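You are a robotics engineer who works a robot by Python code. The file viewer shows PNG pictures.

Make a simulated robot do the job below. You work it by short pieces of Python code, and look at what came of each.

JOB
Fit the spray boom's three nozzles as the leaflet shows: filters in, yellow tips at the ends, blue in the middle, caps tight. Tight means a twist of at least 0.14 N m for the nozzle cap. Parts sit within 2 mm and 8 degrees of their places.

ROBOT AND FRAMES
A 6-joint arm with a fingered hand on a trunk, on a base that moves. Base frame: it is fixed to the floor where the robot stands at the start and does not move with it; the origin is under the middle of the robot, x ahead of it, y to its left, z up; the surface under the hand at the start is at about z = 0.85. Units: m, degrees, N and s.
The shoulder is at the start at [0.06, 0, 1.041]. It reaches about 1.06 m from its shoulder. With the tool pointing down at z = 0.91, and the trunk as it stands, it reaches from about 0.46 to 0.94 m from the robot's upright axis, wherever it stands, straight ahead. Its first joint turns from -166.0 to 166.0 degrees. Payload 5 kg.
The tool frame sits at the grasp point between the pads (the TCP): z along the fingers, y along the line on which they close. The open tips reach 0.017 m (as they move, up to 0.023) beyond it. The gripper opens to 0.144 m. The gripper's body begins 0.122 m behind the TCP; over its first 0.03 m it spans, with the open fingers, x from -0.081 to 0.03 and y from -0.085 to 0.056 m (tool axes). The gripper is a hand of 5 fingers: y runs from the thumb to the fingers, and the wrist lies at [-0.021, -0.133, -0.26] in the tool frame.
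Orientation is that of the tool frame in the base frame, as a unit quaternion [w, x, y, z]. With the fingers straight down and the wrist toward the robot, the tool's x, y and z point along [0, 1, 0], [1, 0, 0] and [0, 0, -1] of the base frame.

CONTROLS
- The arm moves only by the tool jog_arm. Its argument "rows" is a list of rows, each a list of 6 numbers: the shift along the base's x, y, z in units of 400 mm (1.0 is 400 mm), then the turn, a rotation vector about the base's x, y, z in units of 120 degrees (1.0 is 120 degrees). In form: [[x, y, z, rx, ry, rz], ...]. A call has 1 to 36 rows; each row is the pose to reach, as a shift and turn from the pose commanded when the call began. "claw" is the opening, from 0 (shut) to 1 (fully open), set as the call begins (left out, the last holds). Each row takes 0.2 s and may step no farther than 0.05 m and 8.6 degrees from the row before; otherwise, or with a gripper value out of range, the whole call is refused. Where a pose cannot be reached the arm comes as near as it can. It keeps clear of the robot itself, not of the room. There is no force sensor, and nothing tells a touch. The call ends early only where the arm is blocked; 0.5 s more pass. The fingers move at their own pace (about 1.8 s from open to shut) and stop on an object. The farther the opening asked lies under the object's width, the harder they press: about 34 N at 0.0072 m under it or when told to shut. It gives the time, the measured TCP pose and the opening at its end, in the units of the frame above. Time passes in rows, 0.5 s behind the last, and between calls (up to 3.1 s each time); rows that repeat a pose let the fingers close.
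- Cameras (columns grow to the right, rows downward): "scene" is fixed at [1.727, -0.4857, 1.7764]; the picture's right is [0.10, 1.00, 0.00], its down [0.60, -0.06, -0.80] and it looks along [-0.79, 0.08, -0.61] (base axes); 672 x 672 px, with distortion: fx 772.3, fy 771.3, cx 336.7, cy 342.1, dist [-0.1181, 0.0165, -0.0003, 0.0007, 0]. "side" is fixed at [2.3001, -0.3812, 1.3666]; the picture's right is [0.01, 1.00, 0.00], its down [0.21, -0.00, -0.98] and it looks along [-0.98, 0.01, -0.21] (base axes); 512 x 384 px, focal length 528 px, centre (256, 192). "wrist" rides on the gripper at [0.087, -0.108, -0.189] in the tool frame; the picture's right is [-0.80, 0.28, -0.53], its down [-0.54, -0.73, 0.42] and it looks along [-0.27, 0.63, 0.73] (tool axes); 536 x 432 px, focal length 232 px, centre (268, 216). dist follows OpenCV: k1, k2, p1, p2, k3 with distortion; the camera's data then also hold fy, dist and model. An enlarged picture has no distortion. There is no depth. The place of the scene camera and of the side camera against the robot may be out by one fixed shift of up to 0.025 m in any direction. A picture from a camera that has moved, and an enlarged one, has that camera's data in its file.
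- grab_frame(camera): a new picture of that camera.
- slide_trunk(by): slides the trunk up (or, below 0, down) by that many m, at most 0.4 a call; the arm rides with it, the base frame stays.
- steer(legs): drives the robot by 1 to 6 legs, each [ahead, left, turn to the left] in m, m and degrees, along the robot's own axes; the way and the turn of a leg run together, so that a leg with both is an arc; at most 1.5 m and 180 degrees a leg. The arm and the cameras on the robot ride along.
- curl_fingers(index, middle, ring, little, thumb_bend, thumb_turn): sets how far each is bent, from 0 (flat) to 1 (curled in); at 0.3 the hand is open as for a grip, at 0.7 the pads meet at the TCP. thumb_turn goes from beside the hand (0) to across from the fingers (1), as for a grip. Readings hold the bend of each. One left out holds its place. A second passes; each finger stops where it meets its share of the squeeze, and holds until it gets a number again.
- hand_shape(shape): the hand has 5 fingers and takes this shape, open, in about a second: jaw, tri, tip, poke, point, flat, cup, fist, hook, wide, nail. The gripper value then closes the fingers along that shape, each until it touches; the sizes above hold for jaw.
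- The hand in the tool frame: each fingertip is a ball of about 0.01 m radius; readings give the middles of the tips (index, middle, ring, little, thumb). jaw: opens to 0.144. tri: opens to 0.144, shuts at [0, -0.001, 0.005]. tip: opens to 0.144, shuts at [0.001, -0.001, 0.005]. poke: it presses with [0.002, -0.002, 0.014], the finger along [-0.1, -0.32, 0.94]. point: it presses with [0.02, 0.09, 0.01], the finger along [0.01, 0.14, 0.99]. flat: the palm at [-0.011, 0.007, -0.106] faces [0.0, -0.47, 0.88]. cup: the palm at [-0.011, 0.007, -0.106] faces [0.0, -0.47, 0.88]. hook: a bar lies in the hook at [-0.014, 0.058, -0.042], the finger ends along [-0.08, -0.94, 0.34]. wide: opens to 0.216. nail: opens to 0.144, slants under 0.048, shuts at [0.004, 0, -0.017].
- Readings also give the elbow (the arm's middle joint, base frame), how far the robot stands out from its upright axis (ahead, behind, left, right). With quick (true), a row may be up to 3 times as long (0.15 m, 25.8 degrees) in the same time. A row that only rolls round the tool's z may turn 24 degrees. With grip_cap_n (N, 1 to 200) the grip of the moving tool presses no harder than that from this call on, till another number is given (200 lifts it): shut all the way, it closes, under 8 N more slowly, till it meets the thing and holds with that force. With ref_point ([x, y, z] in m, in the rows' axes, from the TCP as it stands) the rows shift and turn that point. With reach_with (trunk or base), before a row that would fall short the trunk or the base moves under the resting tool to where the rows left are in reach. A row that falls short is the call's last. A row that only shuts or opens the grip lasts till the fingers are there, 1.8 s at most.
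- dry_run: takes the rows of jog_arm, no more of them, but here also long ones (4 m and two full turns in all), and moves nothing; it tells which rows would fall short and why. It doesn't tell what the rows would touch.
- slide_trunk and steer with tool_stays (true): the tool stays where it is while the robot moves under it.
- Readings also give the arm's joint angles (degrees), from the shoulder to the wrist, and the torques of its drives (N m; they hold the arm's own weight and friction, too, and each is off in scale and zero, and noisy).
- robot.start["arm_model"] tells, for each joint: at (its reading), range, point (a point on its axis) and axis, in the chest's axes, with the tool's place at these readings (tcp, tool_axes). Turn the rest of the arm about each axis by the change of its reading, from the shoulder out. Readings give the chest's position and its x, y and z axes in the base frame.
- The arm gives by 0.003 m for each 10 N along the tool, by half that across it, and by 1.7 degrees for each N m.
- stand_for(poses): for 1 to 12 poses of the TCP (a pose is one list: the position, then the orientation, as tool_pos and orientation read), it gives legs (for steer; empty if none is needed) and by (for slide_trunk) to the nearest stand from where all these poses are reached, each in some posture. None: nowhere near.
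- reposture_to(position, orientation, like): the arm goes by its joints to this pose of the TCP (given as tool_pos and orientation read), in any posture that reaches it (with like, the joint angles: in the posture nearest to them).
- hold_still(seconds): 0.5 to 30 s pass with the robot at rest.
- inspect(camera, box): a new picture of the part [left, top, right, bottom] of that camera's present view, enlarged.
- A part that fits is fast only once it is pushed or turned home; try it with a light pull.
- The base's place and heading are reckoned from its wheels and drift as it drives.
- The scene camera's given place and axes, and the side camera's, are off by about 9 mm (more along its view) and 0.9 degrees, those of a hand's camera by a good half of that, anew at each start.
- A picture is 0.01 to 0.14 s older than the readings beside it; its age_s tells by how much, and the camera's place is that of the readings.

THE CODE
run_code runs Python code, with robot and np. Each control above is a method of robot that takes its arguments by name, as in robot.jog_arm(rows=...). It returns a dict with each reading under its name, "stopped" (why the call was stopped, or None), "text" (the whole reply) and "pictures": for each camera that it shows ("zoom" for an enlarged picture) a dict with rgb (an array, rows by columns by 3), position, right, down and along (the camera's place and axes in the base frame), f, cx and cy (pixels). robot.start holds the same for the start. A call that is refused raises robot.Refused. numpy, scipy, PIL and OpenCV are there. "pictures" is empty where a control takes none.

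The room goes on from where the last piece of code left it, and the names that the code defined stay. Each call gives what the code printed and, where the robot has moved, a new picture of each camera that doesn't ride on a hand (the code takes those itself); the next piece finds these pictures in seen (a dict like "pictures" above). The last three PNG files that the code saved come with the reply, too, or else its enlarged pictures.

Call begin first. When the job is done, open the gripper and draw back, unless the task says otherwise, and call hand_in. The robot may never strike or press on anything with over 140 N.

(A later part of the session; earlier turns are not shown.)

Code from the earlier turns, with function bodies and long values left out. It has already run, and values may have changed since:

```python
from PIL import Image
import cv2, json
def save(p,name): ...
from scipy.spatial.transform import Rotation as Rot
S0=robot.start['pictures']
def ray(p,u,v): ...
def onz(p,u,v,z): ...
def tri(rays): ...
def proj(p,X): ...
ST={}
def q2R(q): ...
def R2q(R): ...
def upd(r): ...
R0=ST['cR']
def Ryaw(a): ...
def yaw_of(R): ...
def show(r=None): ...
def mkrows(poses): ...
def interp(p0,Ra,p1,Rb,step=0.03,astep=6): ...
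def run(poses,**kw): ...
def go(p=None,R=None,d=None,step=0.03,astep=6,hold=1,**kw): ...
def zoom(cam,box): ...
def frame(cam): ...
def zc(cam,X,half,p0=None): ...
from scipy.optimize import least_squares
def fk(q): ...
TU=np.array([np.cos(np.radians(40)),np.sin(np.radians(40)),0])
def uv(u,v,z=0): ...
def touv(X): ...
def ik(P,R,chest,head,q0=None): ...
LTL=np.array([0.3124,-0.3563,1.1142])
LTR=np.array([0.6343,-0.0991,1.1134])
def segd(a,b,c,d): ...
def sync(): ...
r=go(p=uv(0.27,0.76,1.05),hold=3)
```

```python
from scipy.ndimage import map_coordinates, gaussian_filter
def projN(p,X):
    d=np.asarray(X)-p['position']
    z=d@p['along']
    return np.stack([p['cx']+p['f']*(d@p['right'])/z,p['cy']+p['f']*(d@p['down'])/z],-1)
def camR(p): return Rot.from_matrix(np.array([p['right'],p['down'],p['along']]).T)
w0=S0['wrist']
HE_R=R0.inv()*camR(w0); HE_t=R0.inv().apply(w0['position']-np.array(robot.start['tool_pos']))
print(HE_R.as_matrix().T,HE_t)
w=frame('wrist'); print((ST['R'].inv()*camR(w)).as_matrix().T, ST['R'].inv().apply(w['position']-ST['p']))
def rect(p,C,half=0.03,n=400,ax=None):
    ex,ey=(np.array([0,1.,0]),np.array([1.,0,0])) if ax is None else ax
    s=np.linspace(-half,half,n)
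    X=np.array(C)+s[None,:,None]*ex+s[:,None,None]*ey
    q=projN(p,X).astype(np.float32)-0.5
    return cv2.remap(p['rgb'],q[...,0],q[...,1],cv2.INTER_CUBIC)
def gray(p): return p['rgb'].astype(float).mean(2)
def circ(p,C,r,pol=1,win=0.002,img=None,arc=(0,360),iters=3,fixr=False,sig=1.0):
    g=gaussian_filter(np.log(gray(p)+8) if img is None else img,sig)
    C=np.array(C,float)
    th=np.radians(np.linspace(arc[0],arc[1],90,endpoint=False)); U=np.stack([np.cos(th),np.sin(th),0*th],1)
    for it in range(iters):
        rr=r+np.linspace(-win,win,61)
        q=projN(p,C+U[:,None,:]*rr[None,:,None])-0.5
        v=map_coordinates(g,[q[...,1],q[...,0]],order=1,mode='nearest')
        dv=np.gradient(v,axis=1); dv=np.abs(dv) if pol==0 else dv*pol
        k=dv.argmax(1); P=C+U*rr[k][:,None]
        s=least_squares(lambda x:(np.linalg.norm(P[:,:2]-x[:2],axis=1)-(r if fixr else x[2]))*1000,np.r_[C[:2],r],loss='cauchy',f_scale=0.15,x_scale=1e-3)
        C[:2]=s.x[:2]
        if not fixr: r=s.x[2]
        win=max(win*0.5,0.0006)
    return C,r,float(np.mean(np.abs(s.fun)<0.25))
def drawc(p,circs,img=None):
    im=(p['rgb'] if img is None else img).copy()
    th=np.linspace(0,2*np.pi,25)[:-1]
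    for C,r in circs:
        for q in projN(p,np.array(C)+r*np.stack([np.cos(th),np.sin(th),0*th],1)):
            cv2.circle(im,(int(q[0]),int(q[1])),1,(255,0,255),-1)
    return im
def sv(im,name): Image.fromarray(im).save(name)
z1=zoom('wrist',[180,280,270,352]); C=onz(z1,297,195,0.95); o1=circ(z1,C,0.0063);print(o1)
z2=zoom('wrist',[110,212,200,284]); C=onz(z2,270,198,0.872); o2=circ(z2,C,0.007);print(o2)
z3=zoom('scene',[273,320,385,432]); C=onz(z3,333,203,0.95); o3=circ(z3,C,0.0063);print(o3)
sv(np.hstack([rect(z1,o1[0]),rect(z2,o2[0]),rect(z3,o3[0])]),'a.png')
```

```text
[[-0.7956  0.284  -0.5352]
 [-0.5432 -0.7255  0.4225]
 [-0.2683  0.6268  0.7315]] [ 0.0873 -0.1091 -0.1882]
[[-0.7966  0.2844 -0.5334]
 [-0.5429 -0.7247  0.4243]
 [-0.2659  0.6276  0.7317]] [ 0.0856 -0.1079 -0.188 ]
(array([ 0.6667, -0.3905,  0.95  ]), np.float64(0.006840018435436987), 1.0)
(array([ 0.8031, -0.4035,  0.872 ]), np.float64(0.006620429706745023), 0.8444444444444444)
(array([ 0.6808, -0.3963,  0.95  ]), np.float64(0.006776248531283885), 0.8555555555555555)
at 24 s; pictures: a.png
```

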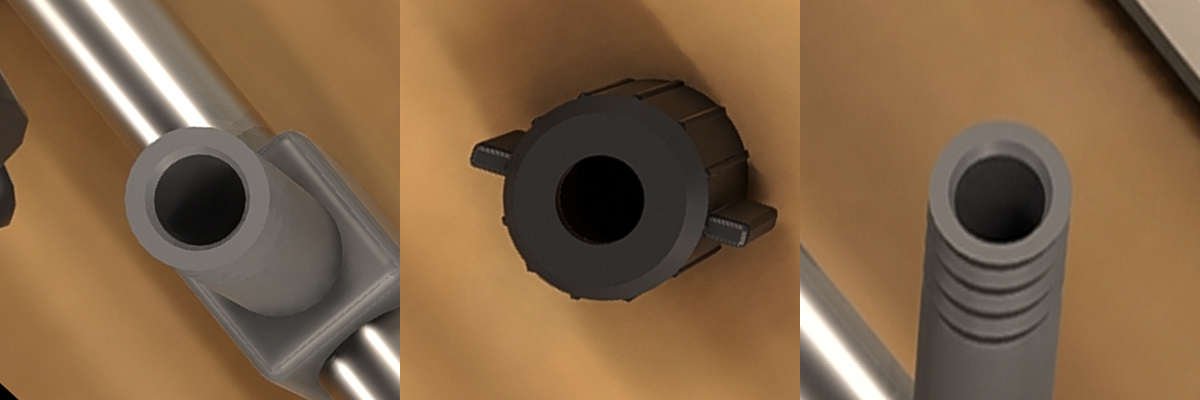

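```python
LM={'n1':np.array([0.306,-0.712,0.95]),'n2':np.array([0.481,-0.555,0.95]),'n3':np.array([0.6667,-0.3905,0.95]),
'c1':np.array([0.8031,-0.4035,0.872]),'c2':np.array([0.957,-0.284,0.872]),'c3':np.array([1.005,-0.347,0.872]),
'y1':np.array([0.897,-0.235,0.886]),'f3':np.array([0.713,-0.013,0.895])}
for i,n in enumerate(['f3','f2','f1','b','y2','r','y1']):
    if n not in LM:
        LM[n]=LM['f3']+(LM['y1']-LM['f3'])*i/6; LM[n][2]=0.895 if n[0]=='f' else 0.886
VIEWS=[]
def wz(X,half=45,w=None):
    w=w or frame('wrist'); c=projN(w,X); hy=half*432/536
    x0=np.clip(c[0]-half,0,536-2*half); y0=np.clip(c[1]-hy,0,432-2*hy)
    return zoom('wrist',[x0,y0,x0+2*half,y0+2*hy])
def visible(w,X):
    c=projN(w,X); d=(X-w['position'])@w['along']
    if d<0.05 or not(20<c[0]<516 and 20<c[1]<412): return False
    poly=np.array([[230,310],[230,265],[245,235],[325,140],[536,140],[536,432],[470,432],[390,320],[300,345]],np.float32)
    return cv2.pointPolygonTest(poly,(float(c[0]),float(c[1])),False)<0
def snap(names=None,maxd=0.5):
    w=frame('wrist'); V={'cp':ST['cp'].copy(),'cR':ST['cR'],'p':ST['p'].copy(),'R':ST['R'],'w':w,'z':{},'r':ST['r']}
    for n in (names or LM):
        if visible(w,LM[n]) and np.linalg.norm(LM[n]-w['position'])<maxd: V['z'][n]=wz(LM[n],w=w)
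    VIEWS.append(V); print(len(VIEWS)-1,list(V['z']),'dp',(ST['p']-ST['cp'])*1000,'dR',(ST['R']*ST['cR'].inv()).as_rotvec(degrees=True))
    return V
def at(X,yaw,tool):
    R=Ryaw(yaw) if np.isscalar(yaw) else yaw
    return np.array(X)-R.apply(tool),R
snap()
for n,yaws in [('n3',[-35,-115]),('n2',[-115,-75,-40]),('n1',[-55,-90,-125])]:
    for y in yaws:
        p,R=at(LM[n],y,[0.01,0.02,0.055]); go(p,R,hold=3); snap()
show()
```

```text
0 ['n3', 'c1'] dp [-1.1506 -0.1589  1.4   ] dR [-0.      0.      0.1487]
1 ['n2', 'c1', 'c2', 'y1', 'r'] dp [-0.4812 -0.68    1.2   ] dR [-0.      0.     -0.2301]
2 ['c1'] dp [-0.3893  0.2477  1.1   ] dR [-0.0375  0.3604 -0.1819]
3 [] dp [-0.9893  0.2477 -0.4   ] dR [0.1615 0.199  0.0419]
4 [] dp [-1.5644 -0.6303 -0.8   ] dR [-0.0449  0.3409  0.1741]
5 ['n1', 'n3', 'c1'] dp [-1.8512 -0.2953 -0.6   ] dR [-0.2147 -0.353   0.0546]
6 [] dp [ 0.163  -0.6473  1.8   ] dR [-0.253   0.0404  0.2754]
7 [] dp [-0.2  0.8 -0.9] dR [-0.      0.2292 -0.    ]
8 [] dp [-0.48   -0.5188 -0.6   ] dR [ 0.0345  0.1093 -0.2754]
t 44.2 p [0.3088, -0.6904, 1.0044] yaw -125.3 z [-0.0019  0.0006 -1.    ] w 0.0149 stop None J [32.5, 37.6, 0.0, 72.0, -48.4, 54.2, 46.7]
at 44 s; pictures: scene, side, 060_zoom.png, 061_zoom.png, 062_zoom.png
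```

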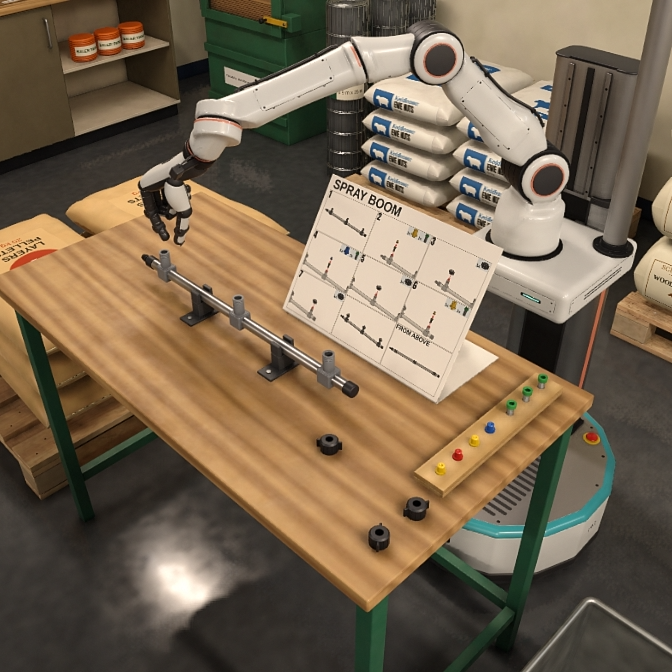

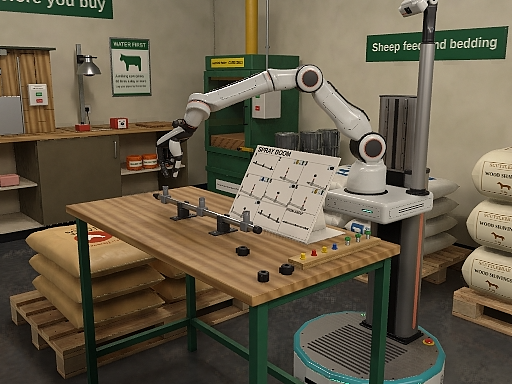

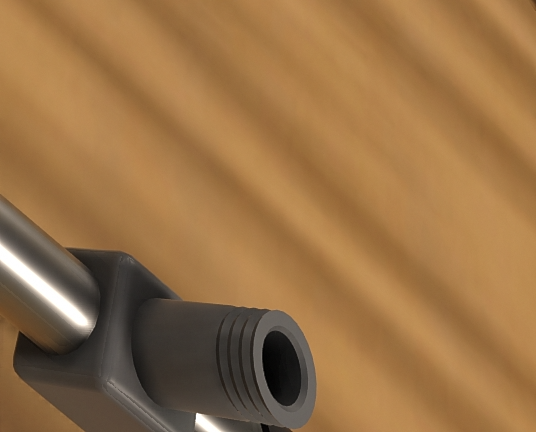

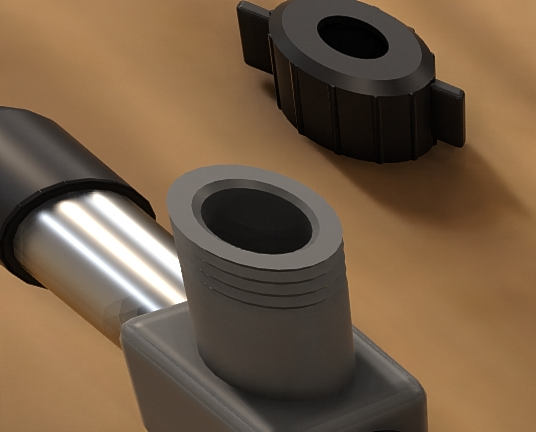

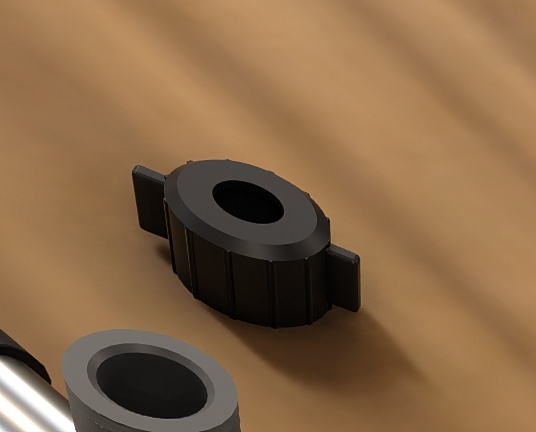

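```python
for n,yaws in [('n1',[-125,-90,-55]),('n2',[-40,-75,-115]),('n3',[-115,-75,-35])]:
    for y in yaws:
        p,R=at(LM[n],y,[0.04,0.0,0.05]); go(p,R,hold=3); snap()
show()
sv(np.hstack([VIEWS[-1]['w']['rgb'],VIEWS[-3]['w']['rgb']]),'a.png')
```

```text
9 ['n1'] dp [0.0661 0.4569 0.2   ] dR [ 0.0344  0.1092 -0.0224]
10 ['n1'] dp [-1.7  0.3 -0.6] dR [-0.2292  0.1146 -0.1146]
11 ['n1'] dp [-1.2339  0.5431 -1.3   ] dR [-0.0345  0.1093  0.2754]
12 ['n1', 'n2', 'c1'] dp [-1.1885  0.9418  0.6   ] dR [-0.1936  0.4153 -0.0977]
13 ['n2'] dp [-1.663  -0.8472 -0.3   ] dR [0.0688 0.3559 0.0605]
14 ['n2'] dp [ 0.5523 -0.8047  0.4   ] dR [-0.0375  0.3603  0.1784]
15 ['n3', 'c1'] dp [ 0.0523 -1.1047  0.1   ] dR [-0.0375  0.3603  0.1784]
16 ['n3', 'c1'] dp [-0.163  -0.9472  0.    ] dR [ 0.0687  0.3557 -0.1816]
17 ['n2', 'n3', 'c1', 'c2', 'y1'] dp [-1.0569 -0.7339 -0.3   ] dR [-0.5121 -0.0084  0.1277]
t 63.3 p [0.6427, -0.424, 0.9997] yaw -34.9 z [ 0.0002 -0.0089 -1.    ] w 0.0149 stop None J [11.5, 14.6, 0.0, 107.1, 26.2, 32.8, -61.7]
at 63 s; pictures: scene, side, a.png
```

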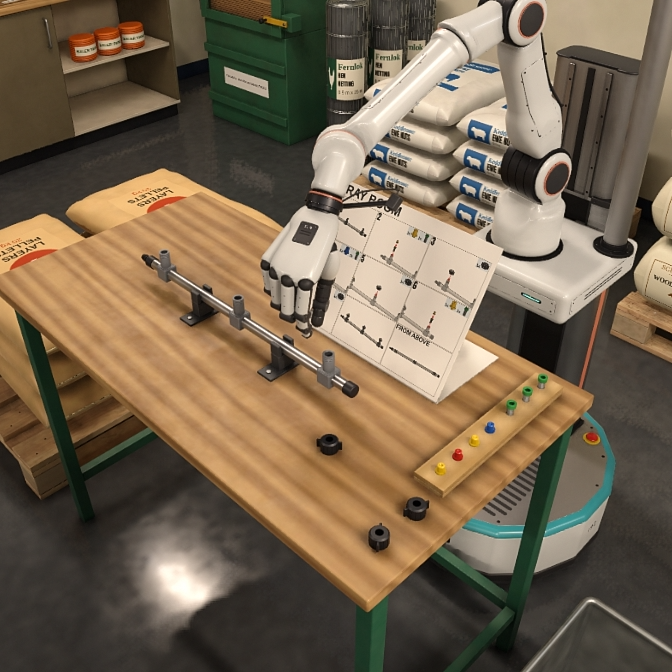

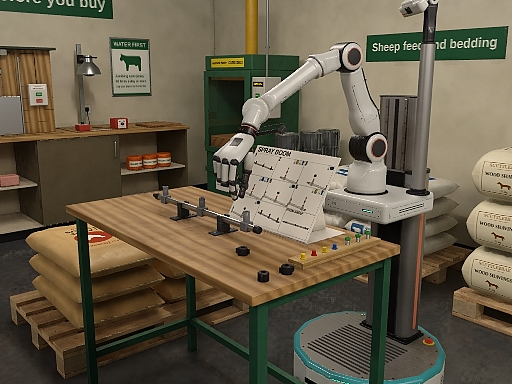

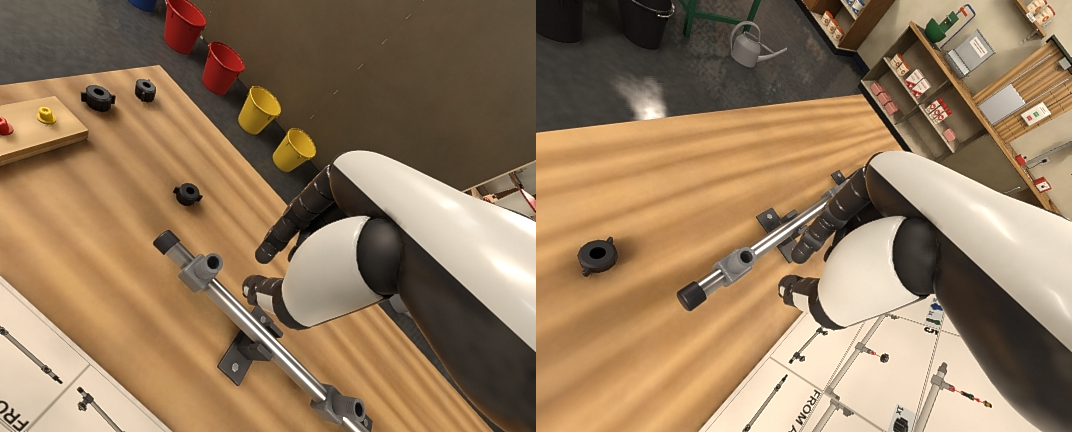

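```python
LBL=np.array([0.3925,-0.4667,0.85]);LBR=np.array([0.722,-0.2098,0.855])
a=np.linspace(0,1,36)[:,None,None];b=np.linspace(0,1,26)[None,:,None]
LEAF=((LBL*(1-a)+LBR*a)*(1-b)+(LTL*(1-a)+LTR*a)*b).reshape(-1,3)+[-0.005,0.003,0]
HS=np.array([[0,0.025,0.003,0.016],[0,-0.025,0.003,0.016],[0.005,0.045,-0.03,0.02],[0.01,0.06,-0.06,0.022],[-0.02,0.05,-0.05,0.022],[-0.045,0.045,-0.055,0.022],[-0.065,0.035,-0.07,0.02],[0.015,0.05,-0.11,0.022],[-0.065,0.03,-0.12,0.022],
[0,-0.04,-0.04,0.022],[0,-0.055,-0.09,0.025],[0,-0.06,-0.13,0.028],[-0.025,0,-0.135,0.057],[-0.025,-0.05,-0.18,0.055],[-0.021,-0.09,-0.21,0.05],[-0.021,-0.133,-0.26,0.065],[0.087,-0.108,-0.189,0.035],[0.04,-0.11,-0.21,0.03]])
def clear(p,R,q0=None):
    r=ST['r']; chest=np.array(r['chest position']); head=r['robot x, y, heading'][2]
    q,e,pts=ik(p,R,chest,head,r['joint angles'] if q0 is None else q0)
    s=np.linspace(0,1,10)[:,None]
    C=np.vstack([R.apply(HS[:,:3])+p,pts[4]*(1-s)+pts[5]*s,pts[3]*(1-s)+pts[4]*s,pts[1]*(1-s)+pts[3]*s]); rad=np.r_[HS[:,3],[0.055]*10,[0.065]*10,[0.075]*10]
    d=np.linalg.norm(C[:,None]-LEAF[None],axis=2).min(1)-rad
    return d.min(),int(d.argmin()),e,q
def chk(p,R,p0=None,Ra=None,verbose=False):
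    p0=ST['cp'] if p0 is None else p0; Ra=ST['cR'] if Ra is None else Ra
    q=None;worst=(9,)
    for pp,RR in interp(p0,Ra,np.array(p,float),R,0.04,12):
        d,i,e,q=clear(pp,RR,q)
        if e>1e-3: return (-9,'unreach',pp,q)
        if d<worst[0]: worst=(round(d,3),i,pp,q.round(0))
    return worst
def sgo(p=None,R=None,d=None,mind=0.02,**kw):
    p=ST['cp'].copy() if p is None else np.array(p,float)
    if d is not None: p=p+np.array(d)
    R=ST['cR'] if R is None else R
    c=chk(p,R)
    if c[0]<mind: raise RuntimeError('clearance %s'%(c,))
    return go(p,R,**kw)
for n,yaws in [('c1',[-30,-70,-110]),('c3',[-70,-45,-20]),('c2',[-20,-60,-90]),('y1',[-20,-60,-100]),('b',[-40,-70,-100]),('f1',[-40,-50,-70,-100,-130]),('f3',[-40,-50,-70,-100,-130])]:
    for y in yaws:
        p,R=at(LM[n],y,[0.04,0.0,0.06]); d,i,e,q=clear(p,R); d2,i2,e2,q2=clear(LM[n],R)
        print(n,y,'survey %.3f %d %.4f'%(d,i,e),'grasp %.3f %d %.4f'%(d2,i2,e2),q2.round(0))
```

```text
c1 -30 survey 0.146 22 0.0000 grasp 0.111 22 0.0000 [ -3.  37.   0.  94.  33.  20. -56.]
c1 -70 survey 0.129 23 0.0000 grasp 0.103 22 0.0000 [ -12.   37.    0.   95.  137.  -28. -100.]
c1 -110 survey 0.136 22 0.0000 grasp 0.112 20 0.0000 [-18.  46.   0.  78. 153. -66. -58.]
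c3 -70 survey 0.121 35 0.0000 grasp 0.069 33 0.0000 [-26.  60.   0.  52. -51.  53.  52.]
c3 -45 survey 0.124 34 0.0000 grasp 0.088 34 0.0000 [-21.  56.   0.  61. -28.  34.  21.]
c3 -20 survey 0.089 46 0.0000 grasp 0.083 33 0.0000 [-17.  57.   0.  58.   8.  35. -35.]
c2 -20 survey 0.146 20 0.0000 grasp 0.110 21 0.0000 [-19.  44.   0.  81.  16.  23. -35.]
c2 -60 survey 0.132 22 0.0000 grasp 0.107 21 0.0000 [ -27.   45.    0.   79.  146.  -37. -101.]
c2 -90 survey 0.143 20 0.0000 grasp 0.102 35 0.0000 [-31.  53.   0.  65. 155. -67. -68.]
y1 -20 survey 0.133 24 0.0000 grasp 0.089 23 0.0000 [-20.  33.   0.  99.  24.  16. -40.]
y1 -60 survey 0.113 25 0.0000 grasp 0.093 23 0.0000 [-29.  34.   0.  97. 137. -33. -91.]
y1 -100 survey 0.129 6 0.0000 grasp 0.130 21 0.0000 [-35.  44.   0.  79. 156. -71. -53.]
b -40 survey 0.032 14 0.0000 grasp 0.015 15 0.0000 [-33.  16.   0. 125. 111. -16. -85.]
b -70 survey 0.042 13 0.0000 grasp 0.050 6 0.0000 [-41.  21.   0. 118. 131. -43. -61.]
b -100 survey 0.012 6 0.0000 grasp 0.034 6 0.0000 [-44.  29.   0. 106. -64.  68. 103.]
f1 -40 survey 0.014 13 0.0000 grasp 0.029 15 0.0000 [-37.  10.   0. 132. 110. -18. -79.]
f1 -50 survey 0.012 13 0.0000 grasp 0.039 13 0.0000 [-40.  11.   0. 130. -77.  28.  95.]
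f1 -70 survey 0.012 6 0.0000 grasp 0.028 6 0.0000 [-45.  15.   0. 125. -71.  45. 100.]
f1 -100 survey 0.005 8 0.0000 grasp 0.032 8 0.0000 [-48.  23.   0. 112. -63.  69. 107.]
f1 -130 survey 0.034 3 0.0000 grasp 0.043 3 0.0000 [-46.  32.   0.  98. -57.  90. 113.]
f3 -40 survey -0.002 12 0.0000 grasp 0.042 8 0.0000 [-47.   0.   0. 144. -84.  25. 102.]
f3 -50 survey -0.008 8 0.0000 grasp 0.039 8 0.0000 [-51.   2.   0. 142. -80.  34. 104.]
f3 -70 survey 0.012 12 0.0000 grasp 0.047 8 0.0000 [-55.   7.   0. 135. -71.  50. 108.]
f3 -100 survey 0.042 12 0.0000 grasp 0.064 12 0.0000 [-57.  16.   0. 123. -61.  71. 114.]
f3 -130 survey 0.057 7 0.0000 grasp 0.061 7 0.0000 [-54.  24.   0. 111. -53.  88. 122.]
at 63 s; pictures: none, as the robot has not moved
```

```python
sgo(d=[0,0,0.03])
for n,yaws,off,in [('c1',[-40,-75,-110],[0.04,0,0.12]),('c3',[-70,-45],[0.04,0,0.06]),('c2',[-40,-90],[0.04,0,0.06]),('y1',[-100,-70,-45],[0.03,0,0.06]),('b',[-50,-75],[0.02,0,0.07]),('f1',[-75],[0.015,0,0.08]),('f3',[-80,-120],[0.015,0,0.08])]:
    for y in yaws:
        p,R=at(LM[n],y,off); sgo(p,R,hold=3,astep=4); snap(maxd=0.42)
show()
sv(np.hstack([VIEWS[-1]['w']['rgb'],VIEWS[-3]['w']['rgb']]),'a.png')
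```

```text
18 ['n3', 'c1', 'c2', 'c3'] dp [ 0.0115 -0.7582  0.4   ] dR [-0.4083  0.0624 -0.0977]
19 ['n3', 'c1'] dp [-1.363  -0.5472  1.2   ] dR [-0.0598  0.4546  0.1741]
20 ['c1'] dp [-1.4123  0.0192 -0.4   ] dR [-0.1128  0.0199  0.077 ]
21 ['c1', 'c2', 'c3'] dp [ 0.4877 -0.1192 -0.3   ] dR [-0.1925  0.4315 -0.1898]
22 ['c2', 'c3'] dp [-0.3157 -0.0157 -0.4   ] dR [-0.2555  0.0182  0.0282]
23 ['c1', 'c2', 'c3', 'y1', 'r'] dp [-2.0885 -0.6582  0.    ] dR [-0.2562  0.007   0.0546]
24 ['c2', 'c3', 'y1', 'r'] dp [-0.1 -0.5 -0.7] dR [0.2292 0.3438 0.1146]
25 ['c2', 'c3', 'y1', 'b', 'y2'] dp [ 1.0442  0.6906 -0.2   ] dR [0.02   0.2284 0.0158]
26 ['c2', 'c3', 'y1', 'y2', 'r'] dp [-0.0092 -0.2394 -0.9   ] dR [-0.2455  0.073   0.0359]
27 ['n3', 'c2', 'c3', 'y1', 'y2', 'r'] dp [-1.1868 -1.1868 -0.6   ] dR [-0.0877  0.2118 -0.0776]
28 ['y1', 'f2', 'f1', 'b', 'y2', 'r'] dp [-0.4791 -0.2442  0.    ] dR [-0.1468  0.0685 -0.2686]
29 ['c2', 'y1', 'f2', 'f1', 'b', 'y2', 'r'] dp [-0.7815  1.4764 -0.9   ] dR [-0.2421  0.0837 -0.1816]
30 ['y1', 'f3', 'f2', 'f1', 'b', 'y2', 'r'] dp [0.2556 0.4823 0.6   ] dR [-0.2421  0.0837 -0.1816]
Traceback (most recent call last):
  File "code15", line 5, in <module>
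    p,R=at(LM[n],y,off); sgo(p,R,hold=3,astep=4); snap(maxd=0.42)
                         ~~~^^^^^^^^^^^^^^^^^^^^
  File "code14", line 27, in sgo
    if c[0]<mind: raise RuntimeError('clearance %s'%(c,))
                  ^^^^^^^^^^^^^^^^^^^^^^^^^^^^^^^^^^^^^^^
RuntimeError: clearance (np.float64(0.011), 8, array([ 0.7188, -0.0407,  0.975 ]), array([-52.,   1.,   0., 129., -64.,  63.,  93.]))
at 91 s; pictures: scene, side, 187_zoom.png, 188_zoom.png, 189_zoom.png
```

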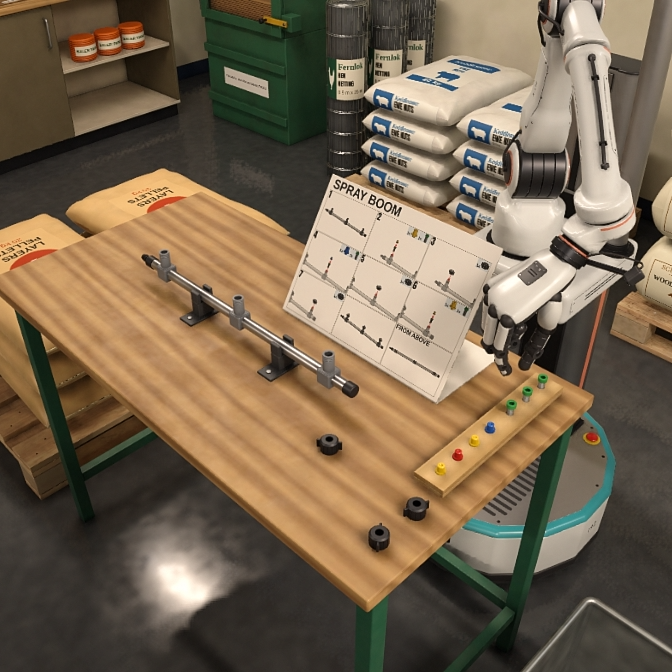

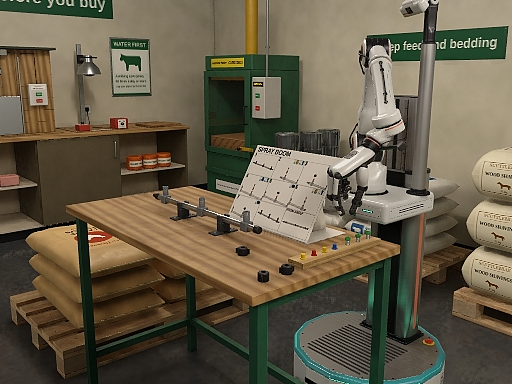

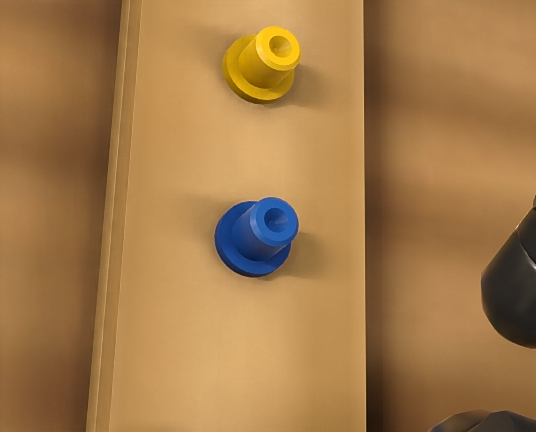

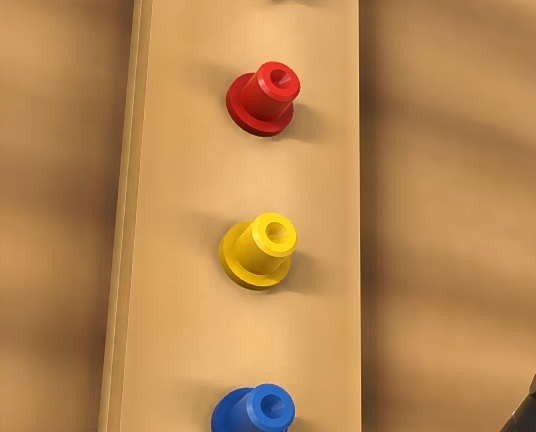

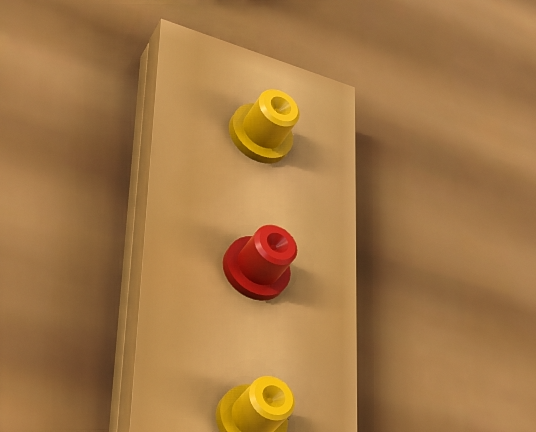

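```python
sgo(d=TU*0.03)
for n,yaws,off in [('f2',[-110],[0.0,0.04,0.08]),('f2',[-135],[0.03,0.02,0.06])]:
    for y in yaws:
        p,R=at(LM[n],y,off); sgo(p,R,hold=3,astep=4); snap(maxd=0.42)
show()
sv(np.hstack([VIEWS[30]['z']['f2']['rgb'],VIEWS[-1]['z']['f2']['rgb']]),'a.png')
save(zc('scene',LM['f2'],56),'b.png')
save(zc('side',LM['f1'],42),'c.png')
```

```text
31 ['y1', 'f1', 'b', 'y2', 'r'] dp [-0.4475  0.1123  0.9   ] dR [0.1527 0.2058 0.1898]
32 ['y1', 'f2', 'f1', 'b', 'y2', 'r'] dp [-0.8956 -0.9553  0.7   ] dR [ 0.3433  0.2299 -0.2838]
t 97.2 p [0.7357, -0.0156, 0.9557] yaw -135.3 z [-0.004  0.006 -1.   ] w 0.0149 stop None J [-52.1, 22.6, 0.0, 102.8, -55.5, 101.3, 114.5]
at 97 s; pictures: scene, side, a.png, b.png, c.png
```

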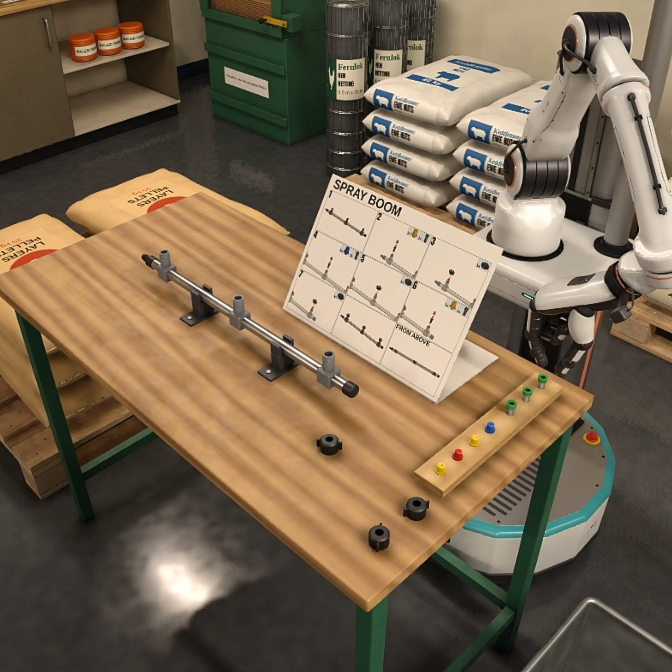

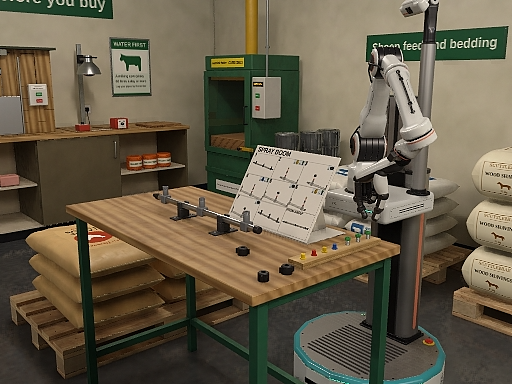

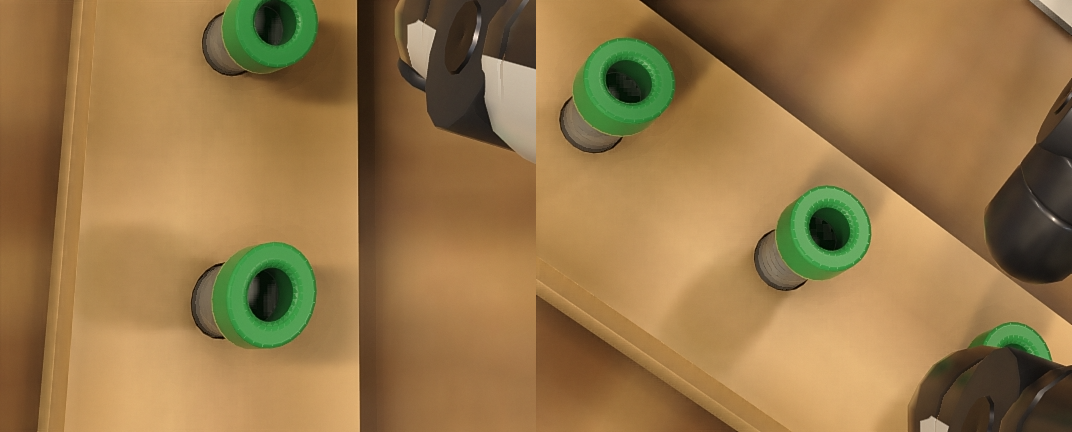

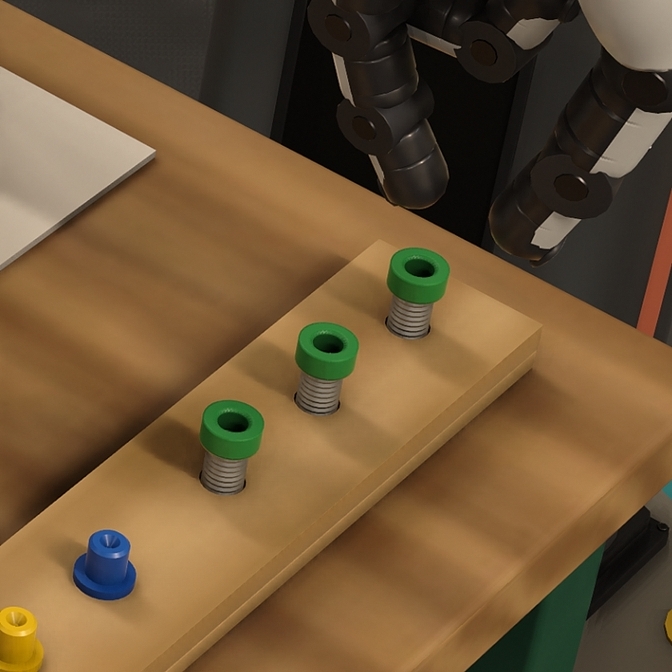

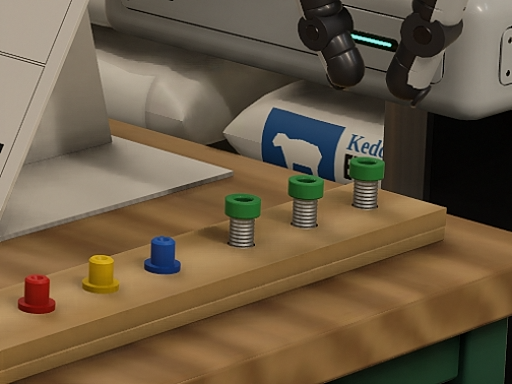

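```python
def coarse(p,C,r,half=0.012,pol=1,img=None):
    n=241; H=half+r+0.002
    s=np.linspace(-H,H,n); px=s[1]-s[0]
    g=np.log(gray(p)+8) if img is None else img
    X=np.array(C)+s[None,:,None]*np.array([0,1.,0])+s[:,None,None]*np.array([1.,0,0])
    q=projN(p,X)-0.5
    im=map_coordinates(g,[q[...,1],q[...,0]],order=1,mode='nearest')
    th=np.linspace(0,2*np.pi,48,endpoint=False); m=int(half/px); c=n//2
    sc_=np.zeros((2*m+1,2*m+1))
    for t in th:
        def sh(rr):
            i=int(round(rr*np.cos(t)/px));j=int(round(rr*np.sin(t)/px))
            return im[c-m+i:c+m+1+i,c-m+j:c+m+1+j]
        sc_+=np.clip(pol*(sh(r+0.0006)-sh(r-0.0006)),-0.3,0.4)
    i,j=np.unravel_index(sc_.argmax(),sc_.shape)
    return np.array(C)+[(i-m)*px,(j-m)*px,0], sc_.max()/48
def hole(p,C,r,half=0.012):
    C,s=coarse(p,C,r,half); return circ(p,C,r,win=0.001)
OBS=[];tiles=[]
for i,V in enumerate(VIEWS):
    for n,z in V['z'].items():
        if n[0] in 'nc':
            C,r,qual=hole(z,LM[n],0.0068 if n[0]=='n' else 0.0066)
            print(i,n,C,round(r*1000,2),round(qual,2))
            if qual>0.6: OBS.append((i,n,z,C,r))
```

```text
0 n3 [ 0.6668 -0.3906  0.95  ] 6.84 1.0
0 c1 [ 0.8031 -0.4035  0.872 ] 6.64 0.87
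1 n2 [ 0.4723 -0.5428  0.95  ] 6.66 0.81
1 c1 [ 0.7996 -0.403   0.872 ] 6.62 0.97
1 c2 [ 0.9586 -0.2818  0.872 ] 6.67 0.94
2 c1 [ 0.8054 -0.4073  0.872 ] 6.5 0.94
5 n1 [ 0.2955 -0.7157  0.95  ] 6.67 0.41
5 n3 [ 0.6651 -0.3892  0.95  ] 7.04 1.0
5 c1 [ 0.8064 -0.3999  0.872 ] 6.76 0.94
9 n1 [ 0.3078 -0.7065  0.95  ] 6.87 0.49
10 n1 [ 0.3012 -0.6995  0.95  ] 6.88 0.41
11 n1 [ 0.2953 -0.7004  0.95  ] 6.92 0.4
12 n1 [ 0.2939 -0.6996  0.95  ] 6.32 0.41
12 n2 [ 0.468  -0.5488  0.95  ] 7.44 0.63
12 c1 [ 0.8047 -0.4004  0.872 ] 6.77 0.98
13 n2 [ 0.4739 -0.5494  0.95  ] 6.85 1.0
14 n2 [ 0.4762 -0.5534  0.95  ] 6.9 0.99
15 n3 [ 0.6687 -0.3942  0.95  ] 6.85 1.0
15 c1 [ 0.8044 -0.4079  0.872 ] 6.55 0.82
16 n3 [ 0.6668 -0.3897  0.95  ] 6.84 1.0
16 c1 [ 0.8038 -0.4034  0.872 ] 6.69 0.93
17 n2 [ 0.4723 -0.5418  0.95  ] 6.65 0.91
17 n3 [ 0.6615 -0.3889  0.95  ] 6.87 1.0
17 c1 [ 0.799  -0.4008  0.872 ] 6.65 0.98
17 c2 [ 0.9585 -0.2788  0.872 ] 6.71 0.93
18 n3 [ 0.6649 -0.388   0.95  ] 6.79 1.0
18 c1 [ 0.7995 -0.4001  0.872 ] 6.6 0.88
18 c2 [ 0.9562 -0.2788  0.872 ] 6.71 1.0
18 c3 [ 1.0062 -0.3449  0.872 ] 6.66 0.99
19 n3 [ 0.6695 -0.3896  0.95  ] 6.75 1.0
19 c1 [ 0.8031 -0.4033  0.872 ] 6.6 0.83
20 c1 [ 0.8032 -0.4067  0.872 ] 6.59 0.87
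21 c1 [ 0.8029 -0.4006  0.872 ] 6.48 0.98
21 c2 [ 0.9548 -0.2816  0.872 ] 6.62 0.84
21 c3 [ 1.0045 -0.3474  0.872 ] 6.65 0.88
22 c2 [ 0.9529 -0.2806  0.872 ] 6.48 1.0
22 c3 [ 1.0025 -0.3461  0.872 ] 6.6 0.92
23 c1 [ 0.7994 -0.401   0.872 ] 6.53 0.99
23 c2 [ 0.9535 -0.2826  0.872 ] 6.65 0.88
23 c3 [ 1.0031 -0.3482  0.872 ] 6.61 0.97
24 c2 [ 0.9582 -0.2845  0.872 ] 6.63 0.87
24 c3 [ 1.008  -0.3508  0.872 ] 6.68 1.0
25 c2 [ 0.9583 -0.2846  0.872 ] 6.64 0.91
25 c3 [ 1.0082 -0.3511  0.872 ] 6.68 1.0
26 c2 [ 0.9558 -0.2824  0.872 ] 6.63 0.93
26 c3 [ 1.0057 -0.3486  0.872 ] 6.6 0.94
27 n3 [ 0.6683 -0.3829  0.95  ] 6.52 0.7
27 c2 [ 0.9533 -0.2826  0.872 ] 6.63 0.99
27 c3 [ 1.003  -0.3483  0.872 ] 6.57 0.96
29 c2 [ 0.9574 -0.2851  0.872 ] 6.6 0.93
at 97 s; pictures: none, as the robot has not moved
```

```python
LM['n1']=np.array([0.289,-0.712,0.95]);LM['n2']=np.array([0.474,-0.549,0.95])
OBS=[]
for i,V in enumerate(VIEWS):
    for n,z in V['z'].items():
        if n[0] in 'nc':
            C,r,qual=hole(z,LM[n],0.0068 if n[0]=='n' else 0.0066,half=0.016)
            if n=='n1': print(i,n,C,round(r*1000,2),round(qual,2))
            if qual>0.75:
                d=C-z['position']; OBS.append((i,n,np.array([d@z['right'],d@z['down']])/(d@z['along']),C,r,np.linalg.norm(d)))
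# nominal hand-eye: average over views
HEs=[(V['R'].inv()*camR(V['w']),V['R'].inv().apply(V['w']['position']-V['p'])) for V in VIEWS]
HE_R=Rot.concatenate([h[0] for h in HEs]).mean(); HE_t=np.mean([h[1] for h in HEs],0)
print(HE_t,np.std([h[1] for h in HEs],0),np.std([(h[0]*HE_R.inv()).as_rotvec(degrees=True) for h in HEs],0))
def toolpose(w):
    R=camR(w)*HE_R.inv(); return w['position']-R.apply(HE_t),R
names=sorted(set(o[1] for o in OBS))
def BA(mode):
    poses=[toolpose(V['w']) if mode=='read' else (V['p'],toolpose(V['w'])[1]) if mode=='read2' else (V['cp'],V['cR']) for V in VIEWS]
    def f(x):
        Rh=Rot.from_rotvec(x[:3])*HE_R; th=HE_t+x[3:6]; L=dict(zip(names,x[6:].reshape(-1,3)))
        res=[]
        for i,n,m,C,r,dist in OBS:
            p,R=poses[i]; c=(R*Rh).inv().apply(L[n]-p-R.apply(th))
            res+=list((c[:2]/c[2]-m)*c[2]*1000)
        return np.r_[res,x[3:6]*1000/8]
    s=least_squares(f,np.r_[np.zeros(6),np.concatenate([LM[n] for n in names])],x_scale=1e-3,loss='soft_l1')
    print(mode,'rms',s.fun[:-3].std(),'rot',np.degrees(s.x[:3]),'t',s.x[3:6]*1000); 
    for n,X in zip(names,s.x[6:].reshape(-1,3)): print('  ',n,X)
    return s
s1=BA('read');s2=BA('cmd');s3=BA('read2')
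```

```text
5 n1 [ 0.2815 -0.6968  0.95  ] 6.53 0.77
9 n1 [ 0.2838 -0.7135  0.95  ] 6.86 1.0
10 n1 [ 0.2806 -0.7086  0.95  ] 6.83 0.98
11 n1 [ 0.2779 -0.7073  0.95  ] 6.84 1.0
12 n1 [ 0.278  -0.7013  0.95  ] 6.63 0.9
[ 0.0863 -0.1081 -0.1882] [0.001  0.0011 0.0008] [0.0807 0.0954 0.0868]
read rms 0.728509452783776 rot [ 0.1384 -0.7196  0.0191] t [-1.9319  4.5113 -0.6395]
   c1 [ 0.7979 -0.4078  0.8741]
   c2 [ 0.9522 -0.2867  0.875 ]
   c3 [ 1.0015 -0.3516  0.8753]
   n1 [ 0.275  -0.7147  0.9472]
   n2 [ 0.4687 -0.5563  0.9474]
   n3 [ 0.663  -0.3959  0.9496]
cmd rms 0.5161263850608683 rot [-0.3066 -1.2824 -0.0599] t [1.5394 2.7787 0.    ]
   c1 [ 0.8    -0.408   0.8744]
   c2 [ 0.9539 -0.2868  0.8752]
   c3 [ 1.0034 -0.3524  0.875 ]
   n1 [ 0.2786 -0.7151  0.9496]
   n2 [ 0.472  -0.5552  0.9496]
   n3 [ 0.6646 -0.3961  0.9494]
read2 rms 0.5420153162270931 rot [ 0.0073 -1.0641 -0.0307] t [0.824  5.1892 0.9798]
   c1 [ 0.7993 -0.4092  0.8729]
   c2 [ 0.9538 -0.2882  0.8722]
   c3 [ 1.0034 -0.3539  0.8719]
   n1 [ 0.2775 -0.7155  0.9472]
   n2 [ 0.4713 -0.5565  0.948 ]
   n3 [ 0.6643 -0.3976  0.9485]
at 97 s; pictures: none, as the robot has not moved
```

```python
for n in names: LM[n]=s3.x[6:].reshape(-1,3)[names.index(n)].copy()
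sgo(d=TU*0.03+[0,0,0.03])
sgo(p=uv(0.58,0.72,1.0),R=Ryaw(-90))
sgo(p=uv(0.45,0.85,1.03),R=Ryaw(-75))
def Rt(yaw,rx=0,ry=0): return Ryaw(yaw)*Rot.from_rotvec([rx,ry,0],degrees=True)
for n,R,off in [('c2',Rt(-75,20,0),[0.04,0,0.09]),('c2',Rt(-75,0,25),[0.04,0,0.1]),('c2',Rt(-75,0,-25),[0.04,0,0.1]),('c1',Rt(-75,-18,0),[0.05,0,0.14]),('n3',Rt(-75,20,0),[0.04,0,0.07]),('n3',Rt(-75,0,-25),[0.04,0,0.08]),('n3',Rt(-75,0,25),[0.04,0,0.08])]:
    p,R=at(LM[n],R,off); c=chk(p,R); print(n,p,c)
    if c[0]<0.03: continue
    go(p,R,hold=3,astep=4); snap(['n2','n3','c1','c2','c3'],maxd=0.45)
sgo(p=uv(0.45,0.80,1.05),R=Ryaw(-80))
sv(VIEWS[-1]['w']['rgb'],'a.png')
```

```text
c2 [ 0.9231 -0.3283  0.9568] (np.float64(0.113), 46, array([ 0.9231, -0.3283,  0.9568]), array([-19.,  52.,   0.,  50., -35.,  77.,  26.]))
33 ['c2', 'c3'] dp [-0.3238  0.0503  0.8095] dR [0.1626 0.4119 0.0059]
c2 [ 0.878  -0.3085  0.9459] (np.float64(0.089), 25, array([ 0.878 , -0.3085,  0.9459]), array([-17.,  25.,   0., 106., -59.,  12., 100.]))
34 ['c2', 'c3'] dp [-0.0551  0.2856  0.3558] dR [-0.3194  0.3891  0.0038]
c2 [ 0.9596 -0.2866  0.9798] (np.float64(0.041), 47, array([ 0.9596, -0.2866,  0.9798]), array([-34.,  69.,   0.,  23., -77., 106.,  19.]))
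35 ['c2', 'c3'] dp [-0.1987  1.0092 -0.6537] dR [-0.2395  0.2391 -0.0136]
c1 [ 0.7398 -0.3803  1.0061] (np.float64(0.071), 15, array([ 0.7398, -0.3803,  1.0061]), array([-16.,  13.,   0., 117., -95.,  37., 102.]))
36 ['c1'] dp [-0.1835  0.1112 -0.8904] dR [-0.2515  0.2264 -0.1471]
n3 [ 0.6318 -0.431   1.0142] (np.float64(0.113), 15, array([ 0.7128, -0.393 ,  1.0081]), array([-10.,  13.,   0., 112., -67.,  33.,  73.]))
37 ['n3', 'c1'] dp [-0.3407  0.5462  0.257 ] dR [-0.0638  0.4023 -0.1009]
n3 [ 0.6619 -0.3982  1.0379] (np.float64(0.152), 1, array([ 0.6419, -0.4201,  1.0221]), array([ -1.,  20.,   0.,  92., -37.,  59.,  18.]))
38 ['n3', 'c1'] dp [ 0.9783  0.     -0.2738] dR [-0.132   0.2785 -0.0236]
n3 [ 0.5966 -0.4157  1.0041] (np.float64(0.065), 15, array([ 0.5966, -0.4157,  1.0041]), array([ 19.,   6.,   0., 122.,  53.,  22., -42.]))
39 ['n3', 'c1'] dp [-1.3068  0.8011 -0.3644] dR [-0.0259  0.5406  0.1917]
at 125 s; pictures: scene, side, a.png
```

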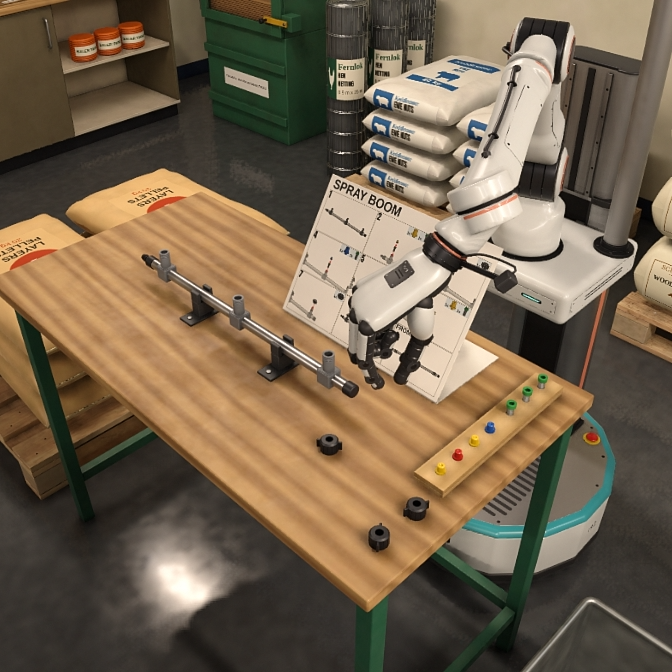

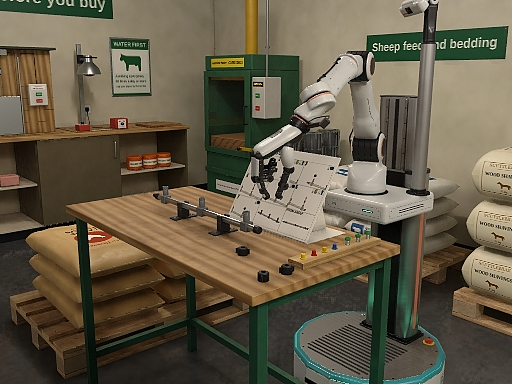

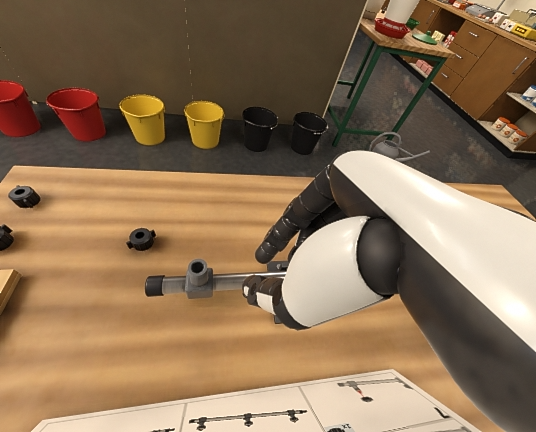

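```python
for i,V in enumerate(VIEWS):
    if i<33: continue
    for n,z in V['z'].items():
        C,r,qual=hole(z,LM[n],0.0068 if n[0]=='n' else 0.0066,half=0.016)
        print(i,n,C,round(r*1000,2),round(qual,2))
        if qual>0.75:
            d=C-z['position']; OBS.append((i,n,np.array([d@z['right'],d@z['down']])/(d@z['along']),C,r,np.linalg.norm(d)))
used=sorted(set(o[0] for o in OBS))
def meanpose(V):
    p2,R2=toolpose(V['w']); return (V['p']+p2)/2, Rot.concatenate([V['R'],R2]).mean([1,1.5])
MP={i:meanpose(VIEWS[i]) for i in range(len(VIEWS))}
dp=np.array([MP[i][0]-VIEWS[i]['cp'] for i in MP])*1000; print('dp mean',dp.mean(0),'std',dp.std(0))
dR=np.array([(MP[i][1]*VIEWS[i]['cR'].inv()).as_rotvec(degrees=True) for i in MP]); print('dR',dR.mean(0),dR.std(0))
OFFP=dp.mean(0)/1000
oi=np.array([used.index(o[0]) for o in OBS]); on=np.array([names.index(o[1]) for o in OBS]); om=np.array([o[2] for o in OBS])
P0=np.array([MP[i][0] for i in used]); RR0=Rot.concatenate([MP[i][1] for i in used]); PC=np.array([VIEWS[i]['cp'] for i in used])+OFFP
def fBA(x):
    Rh=Rot.from_rotvec(x[:3])*HE_R; th=HE_t+x[3:6]; L=x[6:24].reshape(-1,3); D=x[24:].reshape(-1,6)
    P=P0+D[:,:3]; R=Rot.from_rotvec(D[:,3:])*RR0
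    c=(R[oi]*Rh).inv().apply(L[on]-P[oi]-R[oi].apply(th))
    return np.r_[((c[:,:2]/c[:,2:]-om)*c[:,2:]/0.00012).ravel(),D[:,:3].ravel()/0.0005,D[:,3:].ravel()/np.radians(0.05),(P-PC).ravel()/0.0005,x[3:6]/0.006]
s=least_squares(fBA,np.r_[np.zeros(6),np.concatenate([LM[n] for n in names]),np.zeros(6*len(used))],x_scale=1e-3,loss='soft_l1',f_scale=2)
no=2*len(OBS);nu=3*len(used)
print('rms img mm',s.fun[:no].std()*0.12,'read',s.fun[no:no+nu].std()*.5,'rot',s.fun[no+nu:no+2*nu].std()*.05,'cmd',s.fun[no+2*nu:no+3*nu].std()*.5)
cov=np.linalg.inv(s.jac.T@s.jac); sg=np.sqrt(np.diag(cov))
print('rot',np.degrees(s.x[:3]),np.degrees(sg[:3]),'t',s.x[3:6]*1000,sg[3:6]*1000)
for k,n in enumerate(names): LM[n]=s.x[6+3*k:9+3*k].copy(); print(n,LM[n],sg[6+3*k:9+3*k]*1000)
CH_R=Rot.from_rotvec(s.x[:3])*HE_R; CH_t=HE_t+s.x[3:6]
FZ={}
for n in LM:
    FZ['scene',n]=zc('scene',LM[n],56); FZ['side',n]=zc('side',LM[n],42)
def crop(p,X,h=70):
    c=projN(p,X).astype(int); im=np.pad(p['rgb'],((h,h),(h,h),(0,0))); return im[c[1]:c[1]+2*h,c[0]:c[0]+2*h]
sv(np.vstack([np.hstack([crop(FZ[c,n],LM[n],90) for n in names]) for c in ['scene','side']]),'a.png')
```

```text
33 c2 [ 0.9548 -0.2823  0.8722] 6.55 1.0
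33 c3 [ 1.0042 -0.3484  0.8719] 6.52 0.93
34 c2 [ 0.9556 -0.2837  0.8722] 6.7 0.92
34 c3 [ 1.0059 -0.35    0.8719] 6.68 0.99
35 c2 [ 0.9554 -0.2812  0.8722] 6.53 1.0
35 c3 [ 1.0043 -0.3468  0.8719] 6.56 0.99
36 c1 [ 0.8041 -0.4015  0.8729] 6.56 1.0
37 n3 [ 0.668  -0.3928  0.9485] 6.94 1.0
37 c1 [ 0.8053 -0.4055  0.8729] 6.59 0.88
38 n3 [ 0.6675 -0.3887  0.9485] 6.8 1.0
38 c1 [ 0.8026 -0.402   0.8729] 6.62 0.87
39 n3 [ 0.6664 -0.3914  0.9485] 6.98 1.0
39 c1 [ 0.8048 -0.4032  0.8729] 6.69 0.96
dp mean [-0.8129 -0.0631 -0.0112] std [0.7128 0.6255 0.6199]
dR [-0.0986  0.2001 -0.0091] [0.1577 0.1611 0.1445]
rms img mm 0.030924950338227643 read 0.4565616999838822 rot 0.015393247475938175 cmd 0.36543746756234624
rot [-0.0135 -1.0012 -0.0937] [0.0649 0.0452 0.0298] t [0.2411 4.2205 0.6103] [0.2888 0.3755 0.4667]
c1 [ 0.799  -0.4081  0.8732] [0.2103 0.2119 0.4306]
c2 [ 0.953  -0.2871  0.8735] [0.2143 0.2356 0.4363]
c3 [ 1.0025 -0.3523  0.8735] [0.2273 0.279  0.4571]
n1 [ 0.2772 -0.7153  0.9472] [0.3172 0.3904 0.7405]
n2 [ 0.4709 -0.5556  0.948 ] [0.2569 0.3668 0.7029]
n3 [ 0.664  -0.3965  0.9485] [0.2165 0.2047 0.4515]
at 125 s; pictures: a.png
```

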